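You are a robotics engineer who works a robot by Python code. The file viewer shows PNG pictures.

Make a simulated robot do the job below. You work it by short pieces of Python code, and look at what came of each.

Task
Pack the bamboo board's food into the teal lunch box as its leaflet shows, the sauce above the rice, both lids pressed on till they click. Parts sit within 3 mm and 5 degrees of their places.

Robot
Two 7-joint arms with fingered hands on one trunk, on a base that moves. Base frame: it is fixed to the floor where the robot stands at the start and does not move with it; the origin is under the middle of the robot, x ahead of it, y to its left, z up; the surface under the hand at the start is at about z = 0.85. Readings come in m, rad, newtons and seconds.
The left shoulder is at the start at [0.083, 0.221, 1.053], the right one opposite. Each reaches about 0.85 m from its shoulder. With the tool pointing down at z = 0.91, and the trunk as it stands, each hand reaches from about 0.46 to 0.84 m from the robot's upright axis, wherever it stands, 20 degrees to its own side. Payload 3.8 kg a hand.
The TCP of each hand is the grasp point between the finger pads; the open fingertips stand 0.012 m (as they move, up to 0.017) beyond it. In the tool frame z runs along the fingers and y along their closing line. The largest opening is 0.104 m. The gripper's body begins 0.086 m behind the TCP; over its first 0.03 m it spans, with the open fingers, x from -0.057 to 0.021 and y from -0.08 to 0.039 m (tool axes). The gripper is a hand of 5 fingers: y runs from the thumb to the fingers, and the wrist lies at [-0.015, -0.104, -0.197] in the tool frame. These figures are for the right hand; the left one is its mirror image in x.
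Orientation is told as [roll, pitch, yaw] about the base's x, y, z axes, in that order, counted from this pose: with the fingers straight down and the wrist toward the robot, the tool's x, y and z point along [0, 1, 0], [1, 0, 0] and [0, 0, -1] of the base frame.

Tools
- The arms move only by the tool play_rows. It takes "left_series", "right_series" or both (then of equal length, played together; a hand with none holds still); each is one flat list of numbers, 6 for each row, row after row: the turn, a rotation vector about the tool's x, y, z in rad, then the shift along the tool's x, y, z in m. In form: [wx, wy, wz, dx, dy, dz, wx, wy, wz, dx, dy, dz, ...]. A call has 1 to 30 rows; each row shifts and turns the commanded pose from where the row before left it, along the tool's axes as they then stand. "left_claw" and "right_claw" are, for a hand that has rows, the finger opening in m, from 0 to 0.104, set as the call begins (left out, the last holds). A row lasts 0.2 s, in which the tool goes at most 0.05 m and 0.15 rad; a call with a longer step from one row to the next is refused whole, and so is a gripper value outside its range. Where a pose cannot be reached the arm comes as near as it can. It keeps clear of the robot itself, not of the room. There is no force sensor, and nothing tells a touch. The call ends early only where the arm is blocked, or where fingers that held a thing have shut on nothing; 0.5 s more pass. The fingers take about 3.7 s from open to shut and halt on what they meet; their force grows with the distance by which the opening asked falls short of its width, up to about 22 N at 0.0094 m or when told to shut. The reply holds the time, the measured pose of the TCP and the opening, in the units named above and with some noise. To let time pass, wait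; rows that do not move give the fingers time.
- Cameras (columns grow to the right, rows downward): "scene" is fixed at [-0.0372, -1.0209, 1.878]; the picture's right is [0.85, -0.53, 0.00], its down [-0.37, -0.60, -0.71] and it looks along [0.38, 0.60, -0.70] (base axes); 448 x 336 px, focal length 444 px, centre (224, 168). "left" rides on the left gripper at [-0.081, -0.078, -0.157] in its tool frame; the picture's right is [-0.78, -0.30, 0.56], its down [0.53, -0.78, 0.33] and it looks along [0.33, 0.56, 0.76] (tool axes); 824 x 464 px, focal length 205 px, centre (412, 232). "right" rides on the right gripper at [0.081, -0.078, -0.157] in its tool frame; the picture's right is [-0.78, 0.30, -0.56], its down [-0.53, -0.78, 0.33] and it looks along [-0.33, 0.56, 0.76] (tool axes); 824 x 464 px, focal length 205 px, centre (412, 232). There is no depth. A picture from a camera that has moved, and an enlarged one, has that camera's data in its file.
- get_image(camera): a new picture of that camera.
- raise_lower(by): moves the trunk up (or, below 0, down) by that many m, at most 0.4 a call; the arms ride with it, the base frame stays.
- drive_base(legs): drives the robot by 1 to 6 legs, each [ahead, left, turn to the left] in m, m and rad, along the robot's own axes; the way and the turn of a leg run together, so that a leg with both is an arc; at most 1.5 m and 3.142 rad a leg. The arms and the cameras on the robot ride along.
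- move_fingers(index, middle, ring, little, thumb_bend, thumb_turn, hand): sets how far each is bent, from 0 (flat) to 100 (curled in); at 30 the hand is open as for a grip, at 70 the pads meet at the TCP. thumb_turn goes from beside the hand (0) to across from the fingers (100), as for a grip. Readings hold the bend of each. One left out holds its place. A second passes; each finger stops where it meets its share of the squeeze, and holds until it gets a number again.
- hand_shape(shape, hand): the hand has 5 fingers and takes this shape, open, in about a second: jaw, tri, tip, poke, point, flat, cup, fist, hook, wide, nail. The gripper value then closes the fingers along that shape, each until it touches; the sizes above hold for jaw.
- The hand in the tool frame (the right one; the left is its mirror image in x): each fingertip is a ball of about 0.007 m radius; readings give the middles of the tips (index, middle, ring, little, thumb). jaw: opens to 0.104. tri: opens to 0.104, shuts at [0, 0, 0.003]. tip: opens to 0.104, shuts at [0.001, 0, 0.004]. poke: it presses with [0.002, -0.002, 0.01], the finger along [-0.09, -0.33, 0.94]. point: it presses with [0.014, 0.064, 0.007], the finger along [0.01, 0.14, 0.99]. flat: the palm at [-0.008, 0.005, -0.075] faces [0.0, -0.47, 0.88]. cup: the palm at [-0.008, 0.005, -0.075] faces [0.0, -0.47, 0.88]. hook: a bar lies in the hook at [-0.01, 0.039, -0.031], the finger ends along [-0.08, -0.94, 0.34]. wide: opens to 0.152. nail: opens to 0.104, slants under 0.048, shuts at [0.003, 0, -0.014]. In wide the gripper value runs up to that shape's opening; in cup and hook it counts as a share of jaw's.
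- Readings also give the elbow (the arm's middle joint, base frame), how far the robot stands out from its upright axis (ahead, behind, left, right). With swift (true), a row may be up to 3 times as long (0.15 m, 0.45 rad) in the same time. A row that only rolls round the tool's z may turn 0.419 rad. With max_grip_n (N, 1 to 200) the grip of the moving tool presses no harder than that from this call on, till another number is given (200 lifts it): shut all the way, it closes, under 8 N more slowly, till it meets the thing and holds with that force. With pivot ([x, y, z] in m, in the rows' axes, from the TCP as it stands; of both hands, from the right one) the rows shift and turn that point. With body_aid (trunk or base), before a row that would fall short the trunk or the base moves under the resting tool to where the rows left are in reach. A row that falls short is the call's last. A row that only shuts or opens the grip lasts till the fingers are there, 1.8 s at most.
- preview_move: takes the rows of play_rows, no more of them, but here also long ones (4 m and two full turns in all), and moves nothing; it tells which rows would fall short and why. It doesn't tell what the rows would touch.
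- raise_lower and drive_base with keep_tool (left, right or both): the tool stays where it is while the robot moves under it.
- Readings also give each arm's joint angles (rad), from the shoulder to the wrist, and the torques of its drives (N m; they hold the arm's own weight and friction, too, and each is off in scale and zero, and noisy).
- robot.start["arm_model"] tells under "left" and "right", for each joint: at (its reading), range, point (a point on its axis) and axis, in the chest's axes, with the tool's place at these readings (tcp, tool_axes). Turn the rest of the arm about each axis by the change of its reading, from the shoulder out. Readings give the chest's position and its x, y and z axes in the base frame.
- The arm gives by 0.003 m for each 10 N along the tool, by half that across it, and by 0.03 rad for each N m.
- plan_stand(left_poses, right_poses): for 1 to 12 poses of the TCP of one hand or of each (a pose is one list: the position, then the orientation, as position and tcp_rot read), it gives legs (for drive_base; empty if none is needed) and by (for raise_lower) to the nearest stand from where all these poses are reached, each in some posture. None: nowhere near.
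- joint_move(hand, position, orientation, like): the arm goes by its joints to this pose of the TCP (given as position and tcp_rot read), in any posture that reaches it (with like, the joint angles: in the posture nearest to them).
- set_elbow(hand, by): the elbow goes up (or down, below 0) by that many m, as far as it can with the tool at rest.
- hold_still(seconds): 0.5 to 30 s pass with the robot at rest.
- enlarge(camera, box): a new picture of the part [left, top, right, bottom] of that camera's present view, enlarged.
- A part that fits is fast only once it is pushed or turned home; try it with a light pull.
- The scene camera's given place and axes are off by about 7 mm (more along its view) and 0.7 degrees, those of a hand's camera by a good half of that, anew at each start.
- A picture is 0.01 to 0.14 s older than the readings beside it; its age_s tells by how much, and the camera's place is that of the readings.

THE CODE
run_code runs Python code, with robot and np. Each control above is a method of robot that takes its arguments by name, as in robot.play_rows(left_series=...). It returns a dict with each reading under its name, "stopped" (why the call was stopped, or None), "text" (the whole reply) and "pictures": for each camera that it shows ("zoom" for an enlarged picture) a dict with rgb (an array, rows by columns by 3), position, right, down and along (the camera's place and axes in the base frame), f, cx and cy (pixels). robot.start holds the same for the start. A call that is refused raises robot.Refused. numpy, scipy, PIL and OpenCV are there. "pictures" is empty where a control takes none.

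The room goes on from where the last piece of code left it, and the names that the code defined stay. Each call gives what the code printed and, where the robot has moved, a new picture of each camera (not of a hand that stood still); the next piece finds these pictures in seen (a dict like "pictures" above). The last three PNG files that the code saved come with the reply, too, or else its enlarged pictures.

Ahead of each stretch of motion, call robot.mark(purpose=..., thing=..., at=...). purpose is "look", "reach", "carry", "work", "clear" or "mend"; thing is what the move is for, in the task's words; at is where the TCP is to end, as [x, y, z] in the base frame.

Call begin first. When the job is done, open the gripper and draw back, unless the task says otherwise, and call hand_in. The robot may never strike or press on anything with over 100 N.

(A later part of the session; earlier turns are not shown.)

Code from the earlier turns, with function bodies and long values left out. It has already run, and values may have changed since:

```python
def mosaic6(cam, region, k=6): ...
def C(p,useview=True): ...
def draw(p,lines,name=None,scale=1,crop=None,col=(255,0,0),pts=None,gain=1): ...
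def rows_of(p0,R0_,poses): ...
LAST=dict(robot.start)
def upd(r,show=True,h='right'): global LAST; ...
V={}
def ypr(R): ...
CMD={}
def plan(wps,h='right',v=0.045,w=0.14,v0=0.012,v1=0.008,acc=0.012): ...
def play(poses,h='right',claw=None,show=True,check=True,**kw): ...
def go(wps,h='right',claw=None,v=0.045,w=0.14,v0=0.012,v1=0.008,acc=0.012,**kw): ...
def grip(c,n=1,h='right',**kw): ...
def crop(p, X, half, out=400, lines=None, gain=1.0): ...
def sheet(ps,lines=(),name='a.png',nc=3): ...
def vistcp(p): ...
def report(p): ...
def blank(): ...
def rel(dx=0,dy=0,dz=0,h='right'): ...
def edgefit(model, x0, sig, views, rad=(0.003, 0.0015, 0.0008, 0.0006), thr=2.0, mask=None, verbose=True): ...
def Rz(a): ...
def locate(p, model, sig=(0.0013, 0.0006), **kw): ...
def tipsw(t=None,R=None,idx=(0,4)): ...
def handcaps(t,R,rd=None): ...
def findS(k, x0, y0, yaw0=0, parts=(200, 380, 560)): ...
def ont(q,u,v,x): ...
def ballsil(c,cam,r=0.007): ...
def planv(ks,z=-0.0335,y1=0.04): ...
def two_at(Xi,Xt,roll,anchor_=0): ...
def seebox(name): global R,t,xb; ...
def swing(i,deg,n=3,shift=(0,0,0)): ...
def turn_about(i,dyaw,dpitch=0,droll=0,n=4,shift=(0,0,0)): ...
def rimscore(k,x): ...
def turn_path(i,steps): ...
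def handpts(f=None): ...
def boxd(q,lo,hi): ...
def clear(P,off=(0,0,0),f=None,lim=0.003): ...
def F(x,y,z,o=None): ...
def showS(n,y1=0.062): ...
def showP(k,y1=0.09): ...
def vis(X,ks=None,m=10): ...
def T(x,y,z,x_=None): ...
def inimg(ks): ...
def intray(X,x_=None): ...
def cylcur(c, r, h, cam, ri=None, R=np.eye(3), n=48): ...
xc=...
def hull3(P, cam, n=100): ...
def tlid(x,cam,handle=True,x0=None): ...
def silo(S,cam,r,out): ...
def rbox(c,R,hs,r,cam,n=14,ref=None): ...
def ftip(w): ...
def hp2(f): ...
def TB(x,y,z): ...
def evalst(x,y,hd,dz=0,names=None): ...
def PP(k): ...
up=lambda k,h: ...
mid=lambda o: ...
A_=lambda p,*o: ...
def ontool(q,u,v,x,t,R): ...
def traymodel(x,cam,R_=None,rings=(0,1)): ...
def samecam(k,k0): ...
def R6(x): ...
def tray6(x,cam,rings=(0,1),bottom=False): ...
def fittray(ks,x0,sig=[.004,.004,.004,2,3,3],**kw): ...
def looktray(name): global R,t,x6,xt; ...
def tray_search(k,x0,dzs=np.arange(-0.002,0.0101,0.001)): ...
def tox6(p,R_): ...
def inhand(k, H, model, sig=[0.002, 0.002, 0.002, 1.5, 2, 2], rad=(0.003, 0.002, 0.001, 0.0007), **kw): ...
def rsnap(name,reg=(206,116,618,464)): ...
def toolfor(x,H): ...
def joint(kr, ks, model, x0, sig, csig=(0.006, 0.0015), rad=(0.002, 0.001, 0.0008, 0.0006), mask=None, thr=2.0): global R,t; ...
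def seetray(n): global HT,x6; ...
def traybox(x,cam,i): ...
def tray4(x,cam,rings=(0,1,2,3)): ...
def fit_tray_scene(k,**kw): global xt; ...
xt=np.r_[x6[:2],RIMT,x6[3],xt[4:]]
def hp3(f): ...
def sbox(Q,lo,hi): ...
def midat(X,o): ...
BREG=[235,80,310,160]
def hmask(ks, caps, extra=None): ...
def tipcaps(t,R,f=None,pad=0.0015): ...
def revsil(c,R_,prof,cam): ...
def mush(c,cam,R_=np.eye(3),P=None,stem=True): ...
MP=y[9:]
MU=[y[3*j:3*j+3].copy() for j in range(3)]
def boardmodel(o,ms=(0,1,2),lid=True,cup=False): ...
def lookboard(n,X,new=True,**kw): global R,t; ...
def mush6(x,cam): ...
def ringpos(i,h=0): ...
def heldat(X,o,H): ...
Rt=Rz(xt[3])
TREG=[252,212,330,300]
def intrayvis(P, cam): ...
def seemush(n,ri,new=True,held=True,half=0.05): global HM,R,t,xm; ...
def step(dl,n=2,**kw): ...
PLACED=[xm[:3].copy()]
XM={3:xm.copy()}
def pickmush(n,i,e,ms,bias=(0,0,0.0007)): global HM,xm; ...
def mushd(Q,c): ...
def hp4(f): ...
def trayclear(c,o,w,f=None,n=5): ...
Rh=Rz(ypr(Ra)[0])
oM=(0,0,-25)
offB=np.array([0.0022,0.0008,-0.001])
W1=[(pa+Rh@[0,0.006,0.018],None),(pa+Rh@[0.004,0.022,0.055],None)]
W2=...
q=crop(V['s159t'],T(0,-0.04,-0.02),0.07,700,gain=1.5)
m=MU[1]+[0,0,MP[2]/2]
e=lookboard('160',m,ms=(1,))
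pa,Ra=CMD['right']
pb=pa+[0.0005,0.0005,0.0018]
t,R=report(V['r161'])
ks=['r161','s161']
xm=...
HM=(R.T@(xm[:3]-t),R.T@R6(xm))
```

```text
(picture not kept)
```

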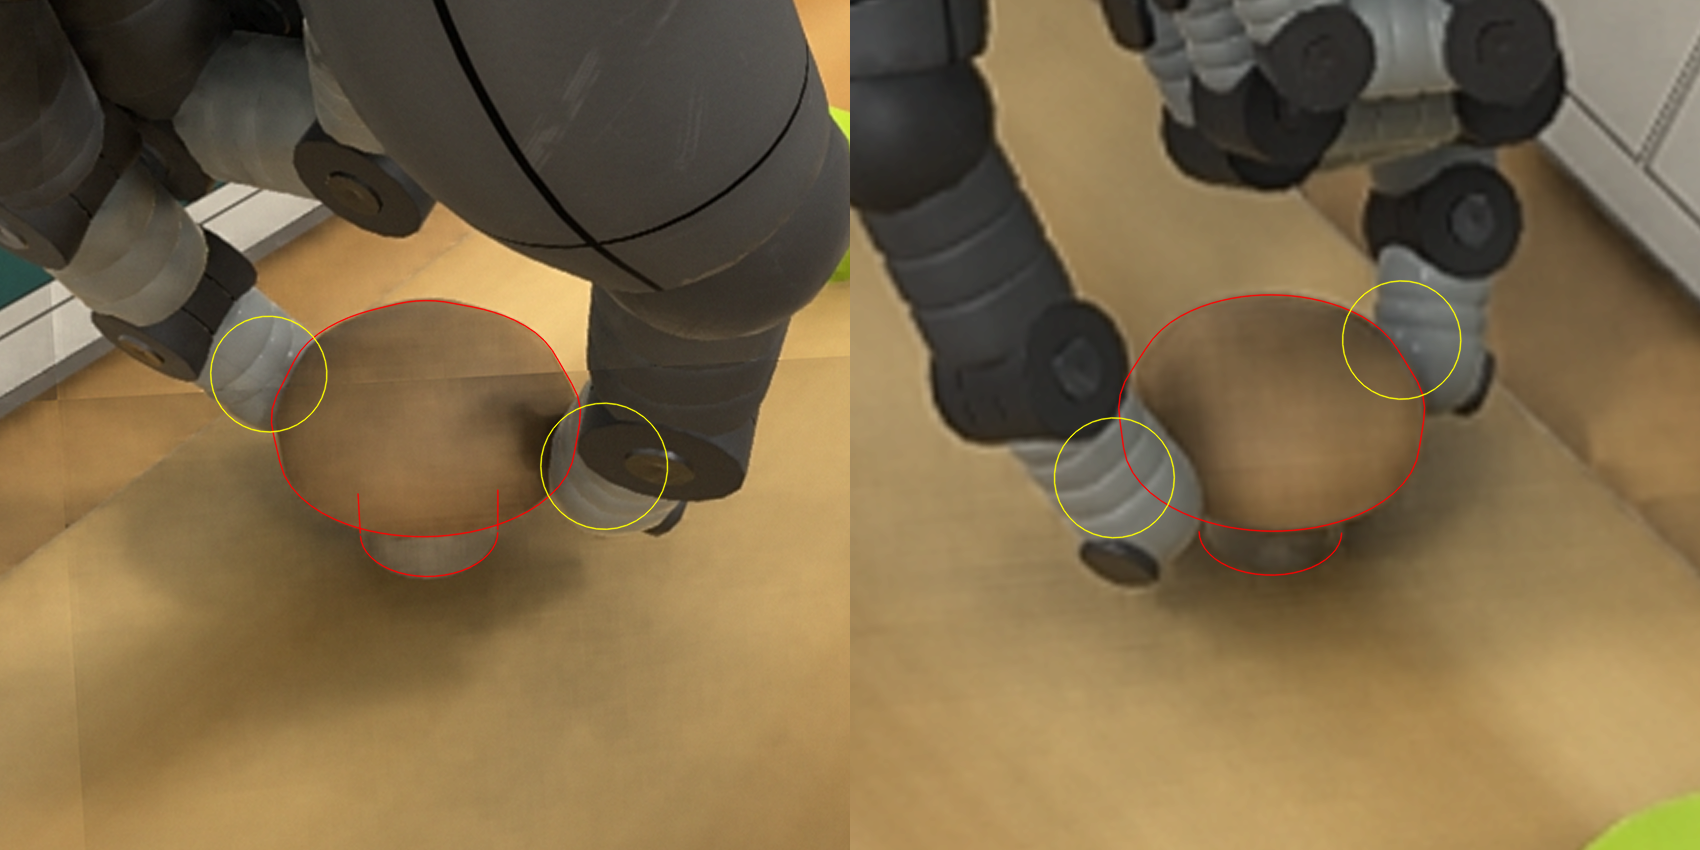

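```python
oC=(xt[3],0,-25)
robot.mark(purpose='carry',thing='third mushroom',at=[float(v) for v in midat(ringpos(1,-0.002),oC).round(3)])
HM=(np.array([-0.0007,-0.0005,0.0018]),HM[1]); offT=np.array([0.0018,0.0005,-0.0018])
pe=heldat(ringpos(1,0.0135),oC,HM)-offT
go([(rel(0,0,0.018),None),([0.755,-0.07,0.95],(-1,0,-25)),([0.57,-0.33,0.995],(-6,0,-25)),([0.455,-0.535,0.988],(-9,0,-25)),(pe+Rt@[0,0.005,0.024],oC),(pe,oC)],v=0.04,v0=0.004,v1=0.004,acc=0.006)
print(LAST['right_fingertips'])
sb=seemush('162',1)
```

```text
t 416.8 stopped: None | pos [0.4359, -0.579, 0.9332] rpy [-25.4  -0.2  -9.7] w 0.0324
   q [0.831, 2.222, -1.778, 1.641, 0.496, -0.093, 1.098] tau [-1.31, 9.0, 4.43, -2.91, -0.01, -0.13, 0.02] elbow [0.1559, -0.3431, 1.3475] base [0.0766, 0.1276, 0.347] chest [0.0649, 0.1213, 1.2425]
   rows 24 meas-cmd mm [ 0.  -1.4 -0.5] deg [-0.19 -0.17 -0.38]
[[-0.0001, 0.0206, 0.0033], [-0.0077, -0.0034, -0.0571], [-0.0265, -0.005, -0.0637], [-0.0369, -0.0057, -0.0687], [-0.0003, -0.024, 0.0035]]
tray [ 0.4396 -0.5628  0.9417 -9.5011]
fit n [174] of [360] median mm 0.04
seen tcp [ 0.4363 -0.5775  0.9328] [ -9.69  -0.08 -25.28] | minus cmd [ 0.5  0.1 -0.9] [-0.19 -0.08 -0.28]
fit n [91, 77] of [113, 97] median mm 0.16
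cap off ring mm [-2.37  0.36 14.91] stem foot [-2.72  0.38 14.91] tilt [0.1 1.1] in hand [-0.  -1.7  1. ]
clear [('tIP-x', 13.6), ('tpr0-x', 14.7), ('tIPc-x', 15.0), ('tprox-x', 16.9), ('thumb/M0', 17.5)]
at 417 s; pictures: scene, right, z.png, a.png
```

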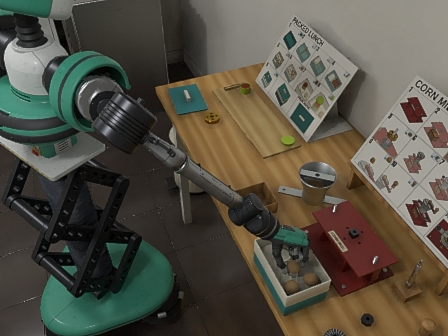

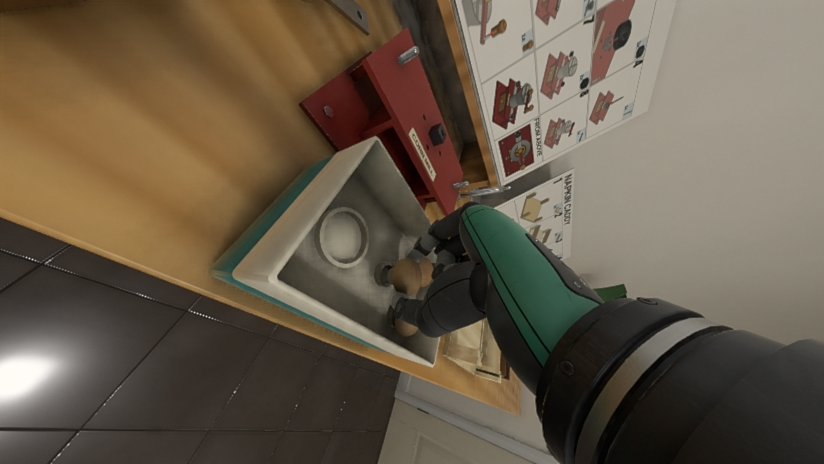

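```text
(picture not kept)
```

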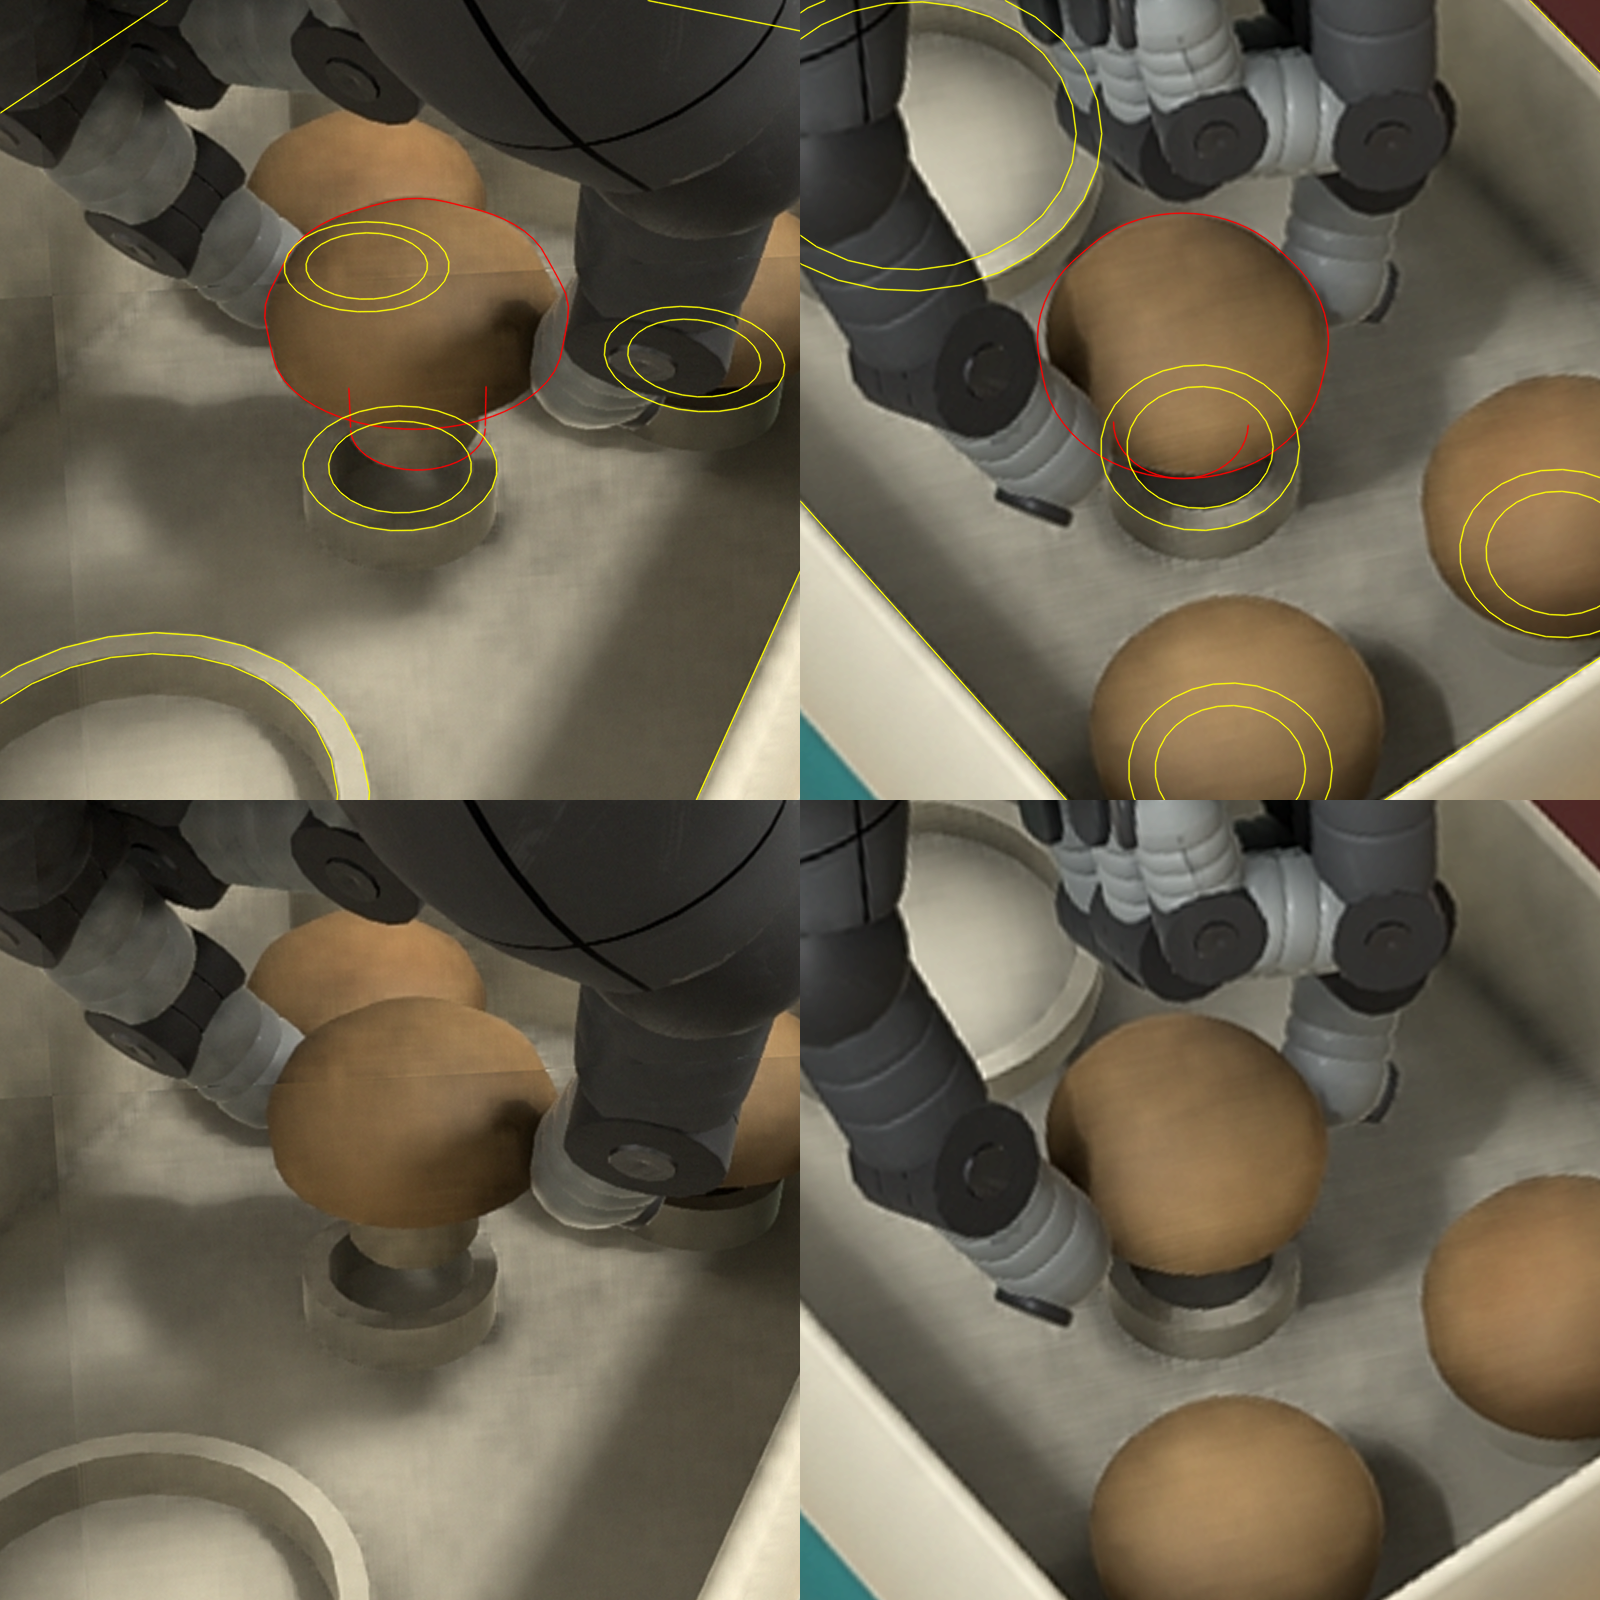

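```python
step(Rt@[0.0021,-0.0003,0.009-sb[2]])
sb=seemush('163',1)+[0.0003,0,0]
if np.hypot(*sb[:2])<0.0008:
    pa,Ra=CMD['right']; play([(pa+Rt@[-sb[0]*.7,-sb[1]*.7,-(sb[2]-0.001)*s],Ra) for s in (0.2,0.55,1)])
    sb=seemush('164',1)
```

```text
t 417.4 stopped: None | pos [0.4379, -0.5787, 0.9289] rpy [-25.4  -0.3  -9.7] w 0.0324
   q [0.852, 2.208, -1.792, 1.628, 0.49, -0.098, 1.096] tau [-1.68, 8.44, 4.0, -3.14, -0.04, -0.14, -0.01] elbow [0.1577, -0.3502, 1.3412] base [0.0766, 0.1276, 0.347] chest [0.0649, 0.1213, 1.2424]
   rows 2 meas-cmd mm [ 0.  -0.5  1.2] deg [-0.19 -0.29 -0.38]
tray [ 0.4397 -0.5627  0.9417 -9.5021]
fit n [162] of [360] median mm 0.04
seen tcp [ 0.4386 -0.5777  0.9274] [ -9.68  -0.16 -25.22] | minus cmd [ 0.7  0.6 -0.3] [-0.18 -0.16 -0.22]
fit n [90, 75] of [113, 97] median mm 0.18
cap off ring mm [-0.14  0.49  9.49] stem foot [-0.55  0.57  9.49] tilt [0.3 1.3] in hand [-0.  -1.7  1. ]
clear [('tpr0-x', 14.6), ('tprox-x', 15.0), ('tIP-x', 15.4), ('iPIPc+x', 15.8), ('thumb/M0', 15.8)]
t 418.3 stopped: None | pos [0.4377, -0.5779, 0.9187] rpy [-25.   -0.3  -9.7] w 0.0325
   q [0.897, 2.192, -1.826, 1.614, 0.476, -0.101, 1.093] tau [-2.69, 7.96, 4.15, -2.39, 0.05, -0.02, 0.02] elbow [0.1565, -0.3499, 1.3322] base [0.0766, 0.1276, 0.347] chest [0.0647, 0.1214, 1.2425]
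   rows 3 meas-cmd mm [-0.3  0.8 -0.5] deg [-0.24 -0.34 -0.04]
tray [ 0.4396 -0.5627  0.9417 -9.4933]
fit n [137] of [360] median mm 0.05
seen tcp [ 0.4387 -0.5772  0.9185] [ -9.69  -0.33 -24.88] | minus cmd [ 0.7  1.4 -0.7] [-0.19 -0.33  0.12]
fit n [44, 54] of [113, 97] median mm 0.09
cap off ring mm [-0.27  0.73  0.84] stem foot [-0.2   0.42  0.84] tilt [-0.9 -0.2] in hand [-0.3 -1.9  0.8]
clear [('tprox-x', 11.4), ('iPIP+x', 12.5), ('iPIPc+x', 13.2), ('tpr1-x', 13.7), ('tpr0-x', 13.8)]
at 418 s; pictures: scene, right, z.png, a.png
```

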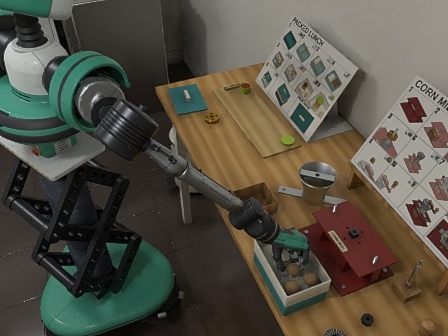

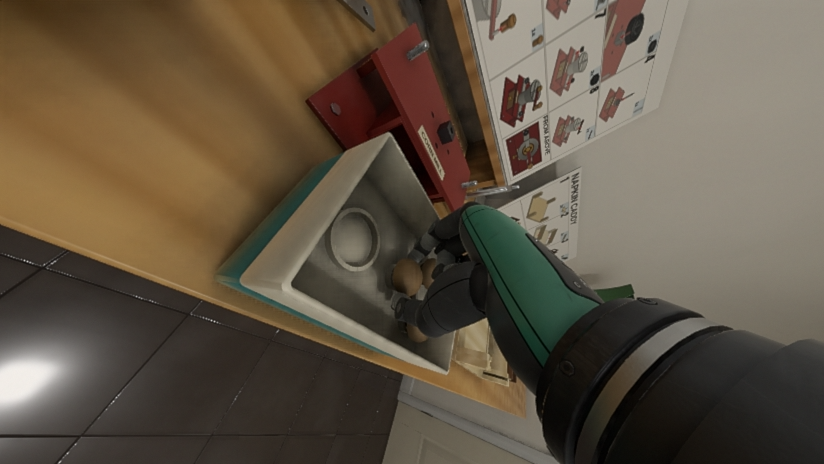

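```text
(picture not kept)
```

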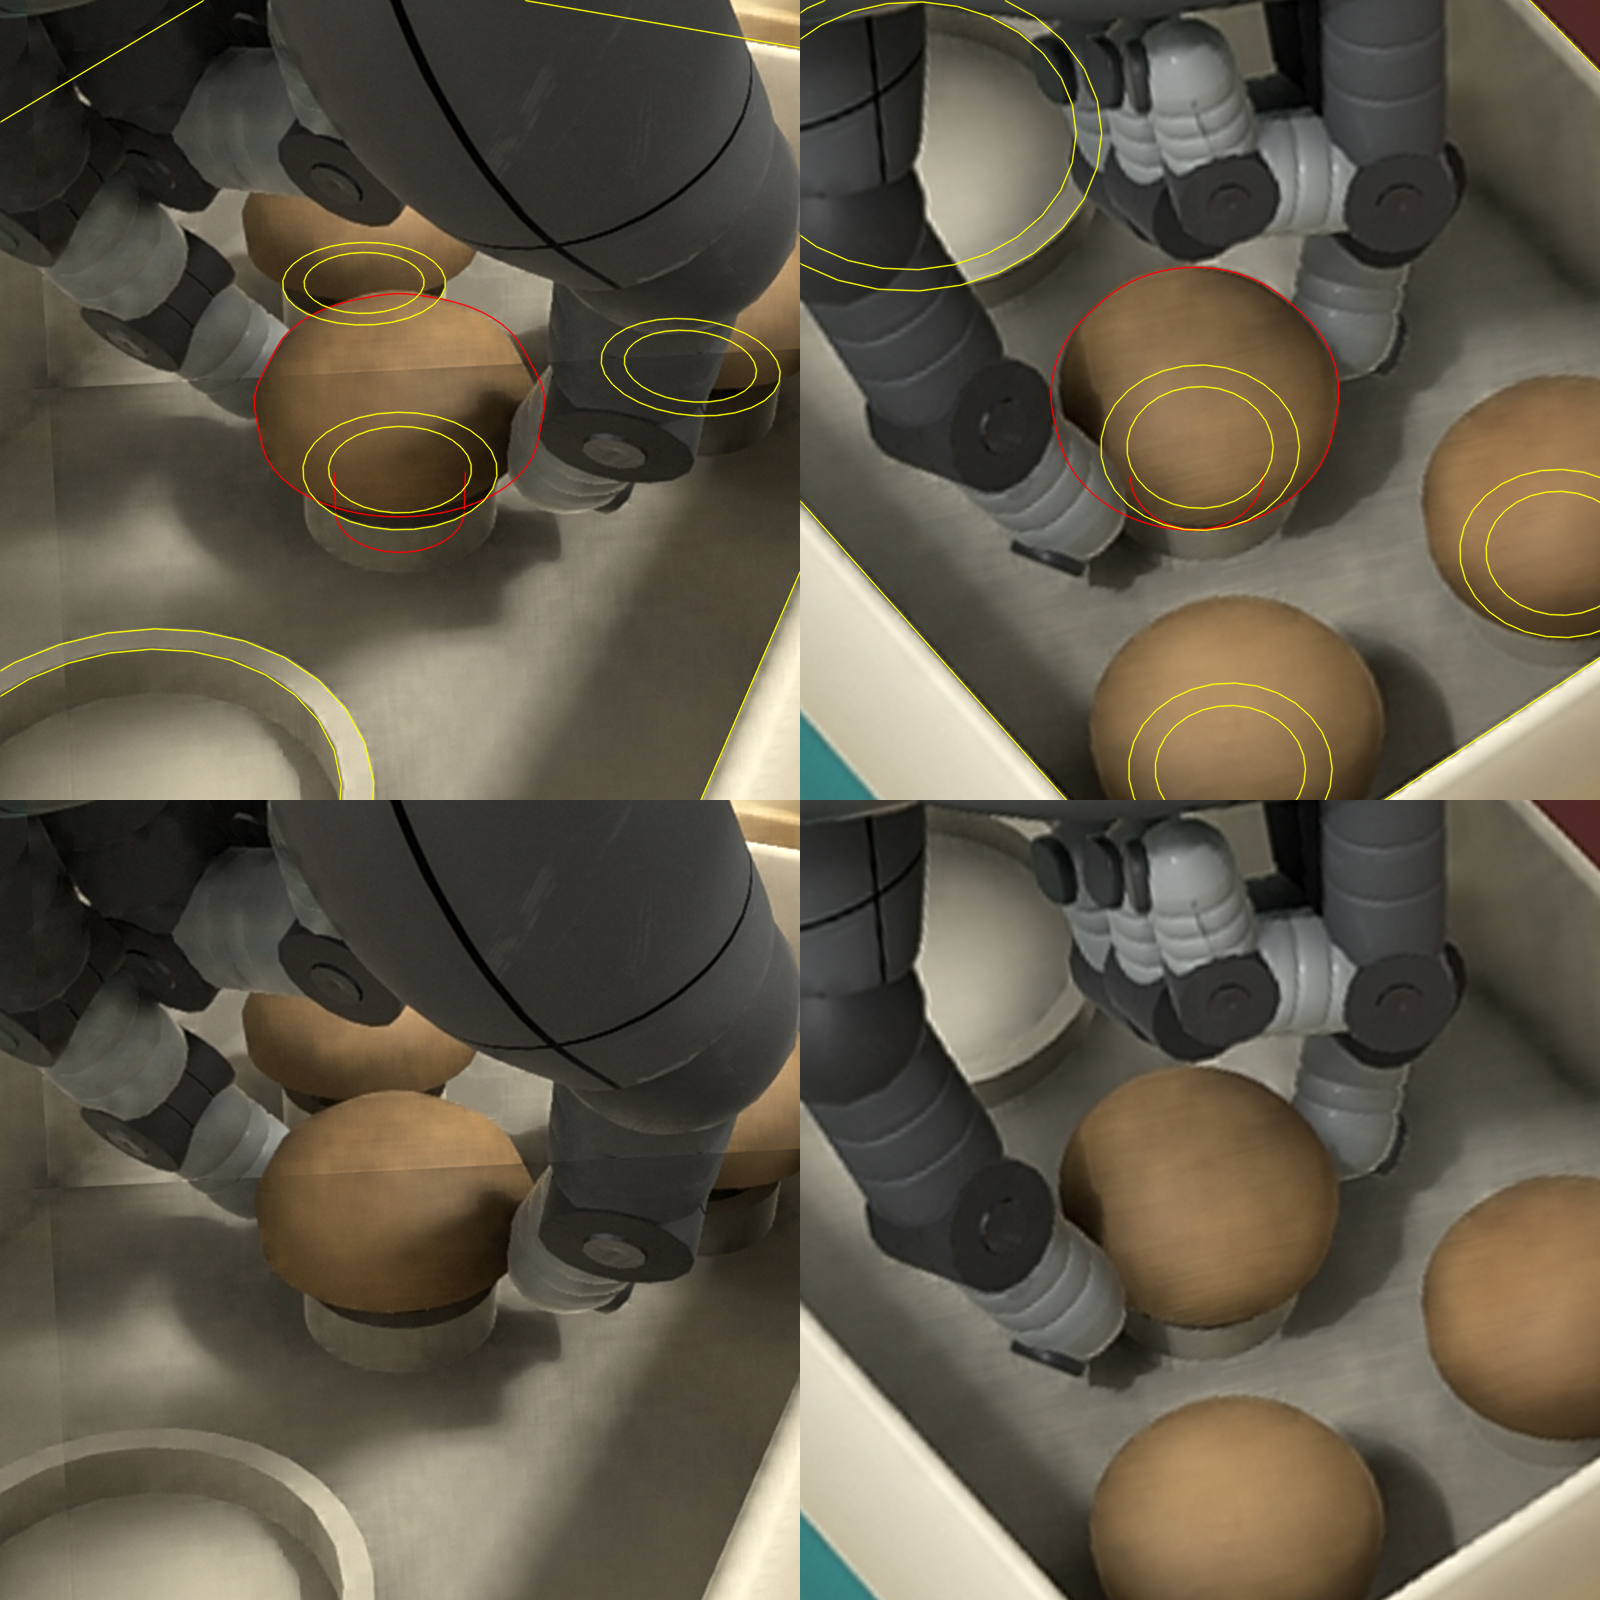

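```python
pa,Ra=CMD['right']; Rh=Rz(ypr(Ra)[0])
robot.mark(purpose='clear',thing='third mushroom',at=[0.47,-0.5,0.995])
grip(0.047,1)
sb=seemush('165',1,held=False); print([((a-xm[:3])@Rh*1000).round(1) for a in tipsw(t,R)])
oK=(25,0,-12); gc=xc[:3]-[0,0,0.007]
W1=[(pa+Rh@[0,0.004,0.02],None),(pa+Rh@[0.004,0.02,0.055],None),([0.475,-0.50,0.997],(-7,0,-23))]
W2=[([0.63,-0.22,0.997],(5,0,-17)),(midat(gc,oK)+[-0.035,-0.045,0.06],(23,0,-12)),(midat(gc,oK)+[0,0,0.018]-offB,oK)]
print(robot.preview_move(right_series=rows_of(*CMD['right'],plan(W1+W2+[(midat(gc,oK)+[0.003,0.003,-0.003],oK)])))['text'][:200])
```

```text
t 420.0 stopped: None | pos [0.4376, -0.5776, 0.9183] rpy [-25.   -0.3  -9.7] w 0.0471
   q [0.897, 2.192, -1.826, 1.614, 0.476, -0.101, 1.093] tau [-1.88, 8.22, 4.18, -2.98, 0.0, -0.06, 0.03] elbow [0.1537, -0.3511, 1.331] base [0.0766, 0.1276, 0.347] chest [0.0648, 0.1214, 1.2424]
   rows 1 meas-cmd mm [-0.4  1.1 -0.9] deg [-0.24 -0.34 -0.04]
   bend [52.0, 93.0, 95.0, 97.0, 51.0, 100.0] tips [[-0.0003, 0.0304, 0.0031], [-0.0088, -0.0042, -0.0465], [-0.0252, -0.0072, -0.0548], [-0.0367, -0.0075, -0.0633], [0.0, -0.0311, 0.003]]
tray [ 0.4396 -0.5627  0.9417 -9.5   ]
fit n [136] of [360] median mm 0.04
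seen tcp [ 0.4386 -0.5769  0.9182] [ -9.69  -0.31 -24.85] | minus cmd [ 0.6  1.7 -1.1] [-0.2  -0.31  0.15]
fit n [62, 65] of [113, 97] median mm 0.06
cap off ring mm [0.09 0.83 0.99] stem foot [0.15 0.77 0.99] tilt [-0.2 -0.2] in hand [-0.3 -1.9  0.8]
clear [('iPIP+x', 8.1), ('iPIPc+x', 8.6), ('tprox-x', 8.7), ('imid2+x', 9.4), ('tpr0-x', 9.7)]
[array([31.8, -0.8, -2.4]), array([-29.7,  -0.3,  -2.7])]
every row is in reach
right fingertips at the last pose, as now bent (base frame): [[0.846, 0.215, 0.876], [0.815, 0.202, 0.928], [0.818, 0.188, 0.939], [0.821, 0.179, 0.95], [0.791, 0.189, 0.877]]
at 420 s; pictures: scene, right, z.png, a.png
```

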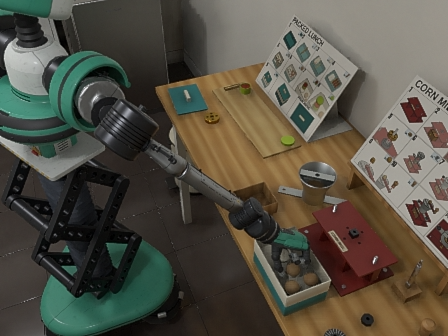

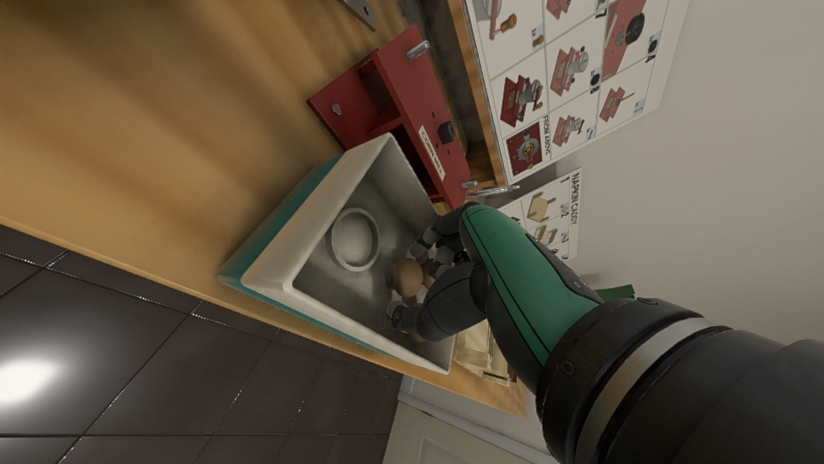

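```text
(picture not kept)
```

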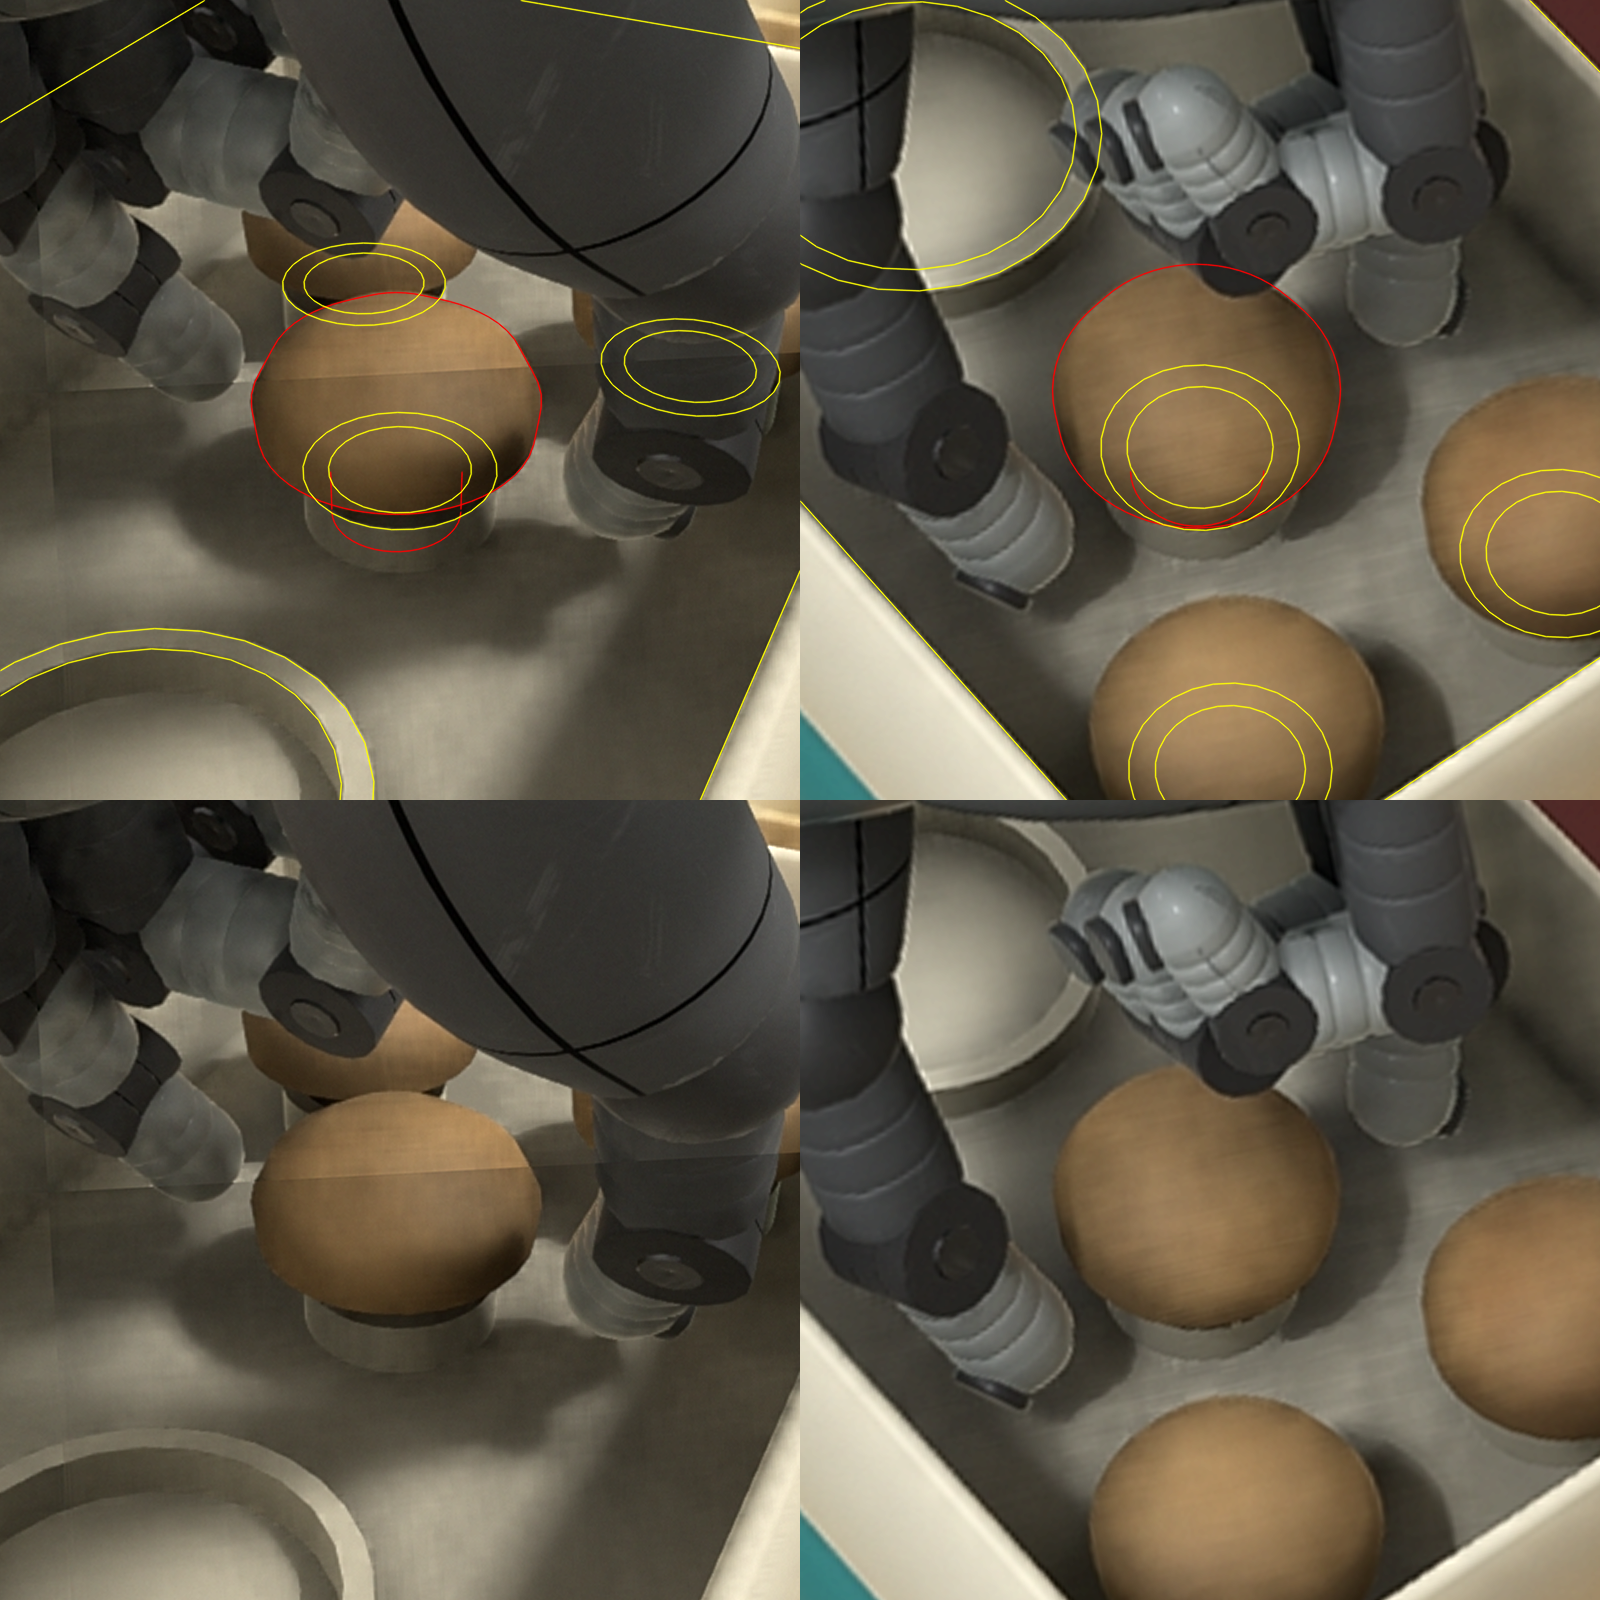

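```python
PLACED.append(xm[:3].copy()); XM[1]=xm.copy()
go(W1,v=0.035,v0=0.005,v1=0.015,acc=0.007)
robot.mark(purpose='reach',thing='sauce cup',at=[float(v) for v in midat(gc,oK).round(3)])
upd(robot.hand_shape(shape='tri',hand='right'))
go(W2,claw=0.056,v0=0.015,v1=0.005)
print(LAST['right_fingertips'])
def tricaps(t,R,pad=0.0015):
    f=np.array(LAST['right_fingertips']); P=[p for p in hp2(f) if p[0] not in('mPIP','mDIP')]
    P+=[(n,a+f[1]-f[0],r) for n,a,r in P if n[0]=='i']
    return [(t+R@a,t+R@a,r+pad) for n,a,r in P]+handcaps(t,R)[-4:]
def cup6(x,cam): return cylcur(x[:3],xc[3],xc[4],cam,xc[5],R6(x))
CREG=[210,55,285,115]
def lookcup(n):
    global t,R
    rsnap('r'+n); V['s'+n]=mosaic6('scene',CREG); blank(); t,R=vistcp(V['r'+n])
    t,R=locate(V['r'+n],lambda o:cup6(np.r_[xc[:3],0,0,0],o),sig=(0.004,0.002),rad=(0.002,0.0007,0.0005),mask=hmask(['r'+n],tricaps(t,R)),thr=1.2)
    tp=tipsw(t,R,(0,1,4)); Rh=Rz(ypr(R)[0]); mid=(tp[0]+tp[1])/4+tp[2]/2; print('tips from cup top',[((a-xc[:3])@Rh*1000).round(1) for a in tp],'mid',((mid-gc)*1000).round(1))
    sheet([draw(q,[cup6(np.r_[xc[:3],0,0,0],q['position']),[ballsil(a,q['position']) for a in tp]]) for q in [crop(V[k+n],gc,0.05,850,gain=1.5) for k in 'rs']],nc=2); return mid-gc
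e=lookcup('166')
```

```text
t 421.9 stopped: None | pos [0.4767, -0.4983, 0.9971] rpy [-23.3  -0.2  -7.2] w 0.047
   q [0.511, 2.389, -1.454, 1.908, 0.654, -0.133, 1.154] tau [-0.17, 9.18, 3.36, -3.45, 0.06, 0.02, 0.05] elbow [0.1733, -0.307, 1.4131] base [0.0766, 0.1276, 0.347] chest [0.0649, 0.1215, 1.2424]
   rows 7 meas-cmd mm [1.7 1.7 0.1] deg [-0.16 -0.17 -0.26]
t 422.8 stopped: None | pos [0.4768, -0.4988, 0.9966] rpy [-23.1  -0.2  -7.2] w 0.0949
   q [0.51, 2.388, -1.454, 1.904, 0.656, -0.131, 1.154] tau [1.01, 9.55, 3.52, -3.42, -0.01, -0.05, 0.02] elbow [0.1733, -0.307, 1.4131] base [0.0766, 0.1276, 0.347] chest [0.0649, 0.1214, 1.2424]
t 428.1 stopped: None | pos [0.8125, 0.1999, 0.9] rpy [-12.1   0.2  25. ] w 0.0568
   q [1.176, 0.201, -0.937, 0.688, 0.494, -0.974, 0.323] tau [24.57, -0.11, 2.62, 2.78, -0.34, 0.69, 0.06] elbow [0.4386, -0.0117, 1.1276] base [0.0766, 0.1276, 0.347] chest [0.0644, 0.1222, 1.2406]
   rows 21 meas-cmd mm [-0.   0.6 -3. ] deg [-0.02  0.17 -0.09]
[[0.0082, 0.0348, 0.0037], [-0.0089, 0.0348, 0.0041], [-0.0252, -0.0072, -0.0548], [-0.0367, -0.0077, -0.0616], [0.0001, -0.0363, 0.0023]]
fit n [136] of [136] median mm 0.05
seen tcp [0.8128 0.2    0.9013] [ 25.     0.21 -12.15] | minus cmd [ 0.3  0.6 -1.7] [-0.    0.21 -0.15]
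tips from cup top [array([33.3,  8.6,  8.3]), array([33.3, -8.2, 11.5]), array([-37.8,   1. ,  11.6])] mid [-2.3 -0.4 17.8]
at 428 s; pictures: scene, right, z.png, a.png
```

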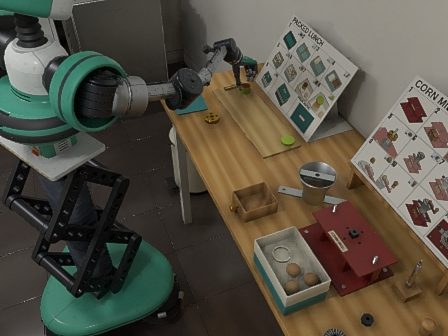

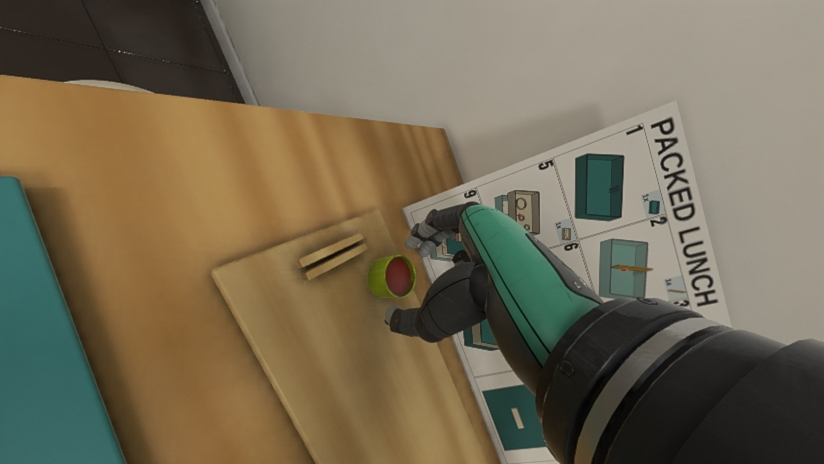

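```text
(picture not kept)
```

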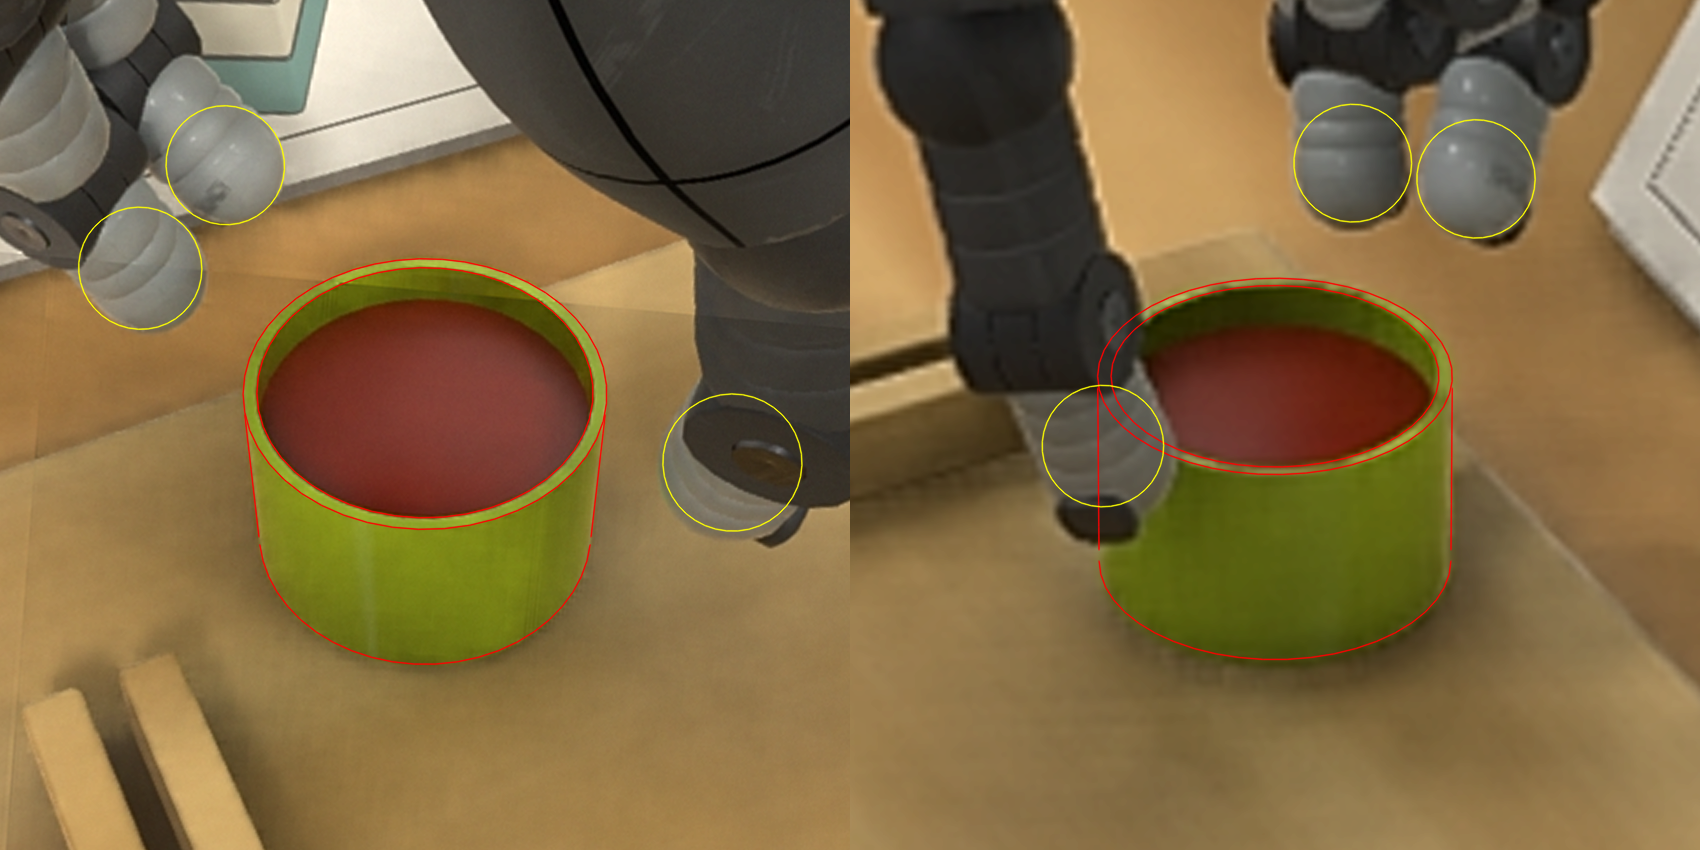

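```python
Rh=Rz(25)
go([(CMD['right'][0]-e+Rh@[-0.0008,0,0],None)],v=0.008,v0=0.006,v1=0.003)
e=lookcup('167')
if np.abs(e+Rh@[0.001,0,0]).max()<0.002:
    grip(0.0,1,max_grip_n=6)
    rsnap('r168'); V['s168']=mosaic6('scene',CREG); blank(); samecam('r168','r167')
    ks=['r168','s168']; cams=[C(V[k])['position'] for k in ks]
    xk=edgefit(lambda x,j:cup6(x,cams[j]),np.r_[xc[:3],0,0,0],[.002]*3+[.01,3,3],[V[k] for k in ks],rad=(0.002,0.0007,0.0005),mask=hmask(ks,tricaps(t,R)),thr=1.2); print(((xk[:3]-xc[:3])*1000).round(1),xk[3:].round(1))
    HC=(R.T@(xk[:3]-t),R.T@R6(xk)); print('in hand',(HC[0]*1000).round(1),[((a-xk[:3])@Rh*1000).round(1) for a in tipsw(t,R,(0,1,4))])
    sheet([draw(q,[cup6(xk,q['position']),[ballsil(a,q['position']) for a in tipsw(t,R,(0,1,4))]]) for q in [crop(V[k],gc,0.05,850,gain=1.5) for k in ks]],nc=2)
```

```text
t 429.4 stopped: None | pos [0.8154, 0.1988, 0.8843] rpy [-12.    0.1  25. ] w 0.0568
   q [1.176, 0.164, -0.935, 0.595, 0.49, -0.909, 0.307] tau [26.18, -0.72, 2.47, 2.39, -0.27, 0.67, -0.03] elbow [0.438, -0.0016, 1.1292] base [0.0766, 0.1276, 0.347] chest [0.0644, 0.122, 1.2406]
   rows 3 meas-cmd mm [ 1.3 -0.6 -0.9] deg [-0.02  0.06  0.03]
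fit n [124] of [136] median mm 0.05
seen tcp [0.8157 0.1988 0.8835] [ 24.96   0.09 -12.08] | minus cmd [ 1.6 -0.6 -1.8] [-0.04  0.09 -0.08]
tips from cup top [array([35.4,  6.3, -9.5]), array([ 35.4, -10.5,  -6.3]), array([-35.7,  -1.3,  -6.3])] mid [ 0.6 -1.6 -0.1]
t 431.1 stopped: None | pos [0.8154, 0.1991, 0.8845] rpy [-12.    0.1  25. ] w 0.0332
   q [1.176, 0.164, -0.935, 0.595, 0.489, -0.909, 0.307] tau [25.02, -0.39, 2.54, 2.51, -0.27, 0.61, 0.0] elbow [0.438, -0.0016, 1.1292] base [0.0766, 0.1276, 0.347] chest [0.0643, 0.1221, 1.2406]
   rows 1 meas-cmd mm [ 1.3 -0.3 -0.7] deg [-0.02  0.06  0.03]
   bend [57.0, 58.0, 98.0, 99.0, 56.0, 100.0] tips [[0.009, 0.0235, 0.0036], [-0.0095, 0.0234, 0.0043], [-0.0249, -0.0069, -0.0604], [-0.0363, -0.0078, -0.0654], [0.0004, -0.0275, 0.0027]]
fit n [103, 87] of [136, 136] median mm 0.10
[-0.7 -0.6  0.5] [-0.  -0.9  1.1]
in hand [-0.3 -1.5 -4.6] [array([ 25. ,   7.4, -10. ]), array([ 24.9, -10.8,  -6.8]), array([-26. ,  -0.8,  -7.3])]
at 431 s; pictures: scene, right, z.png, a.png
```

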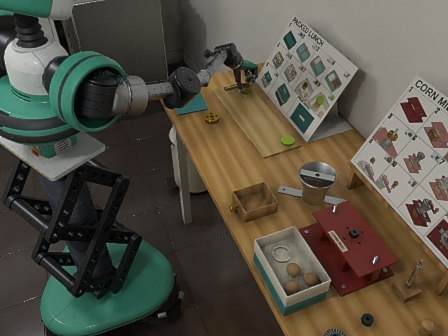

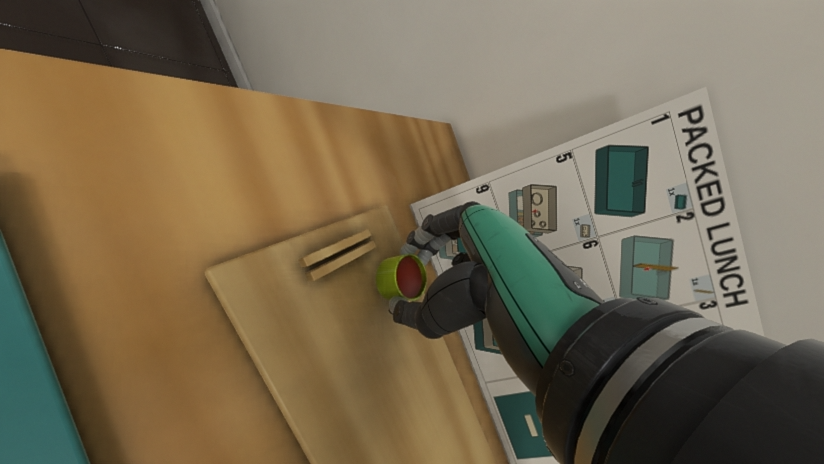

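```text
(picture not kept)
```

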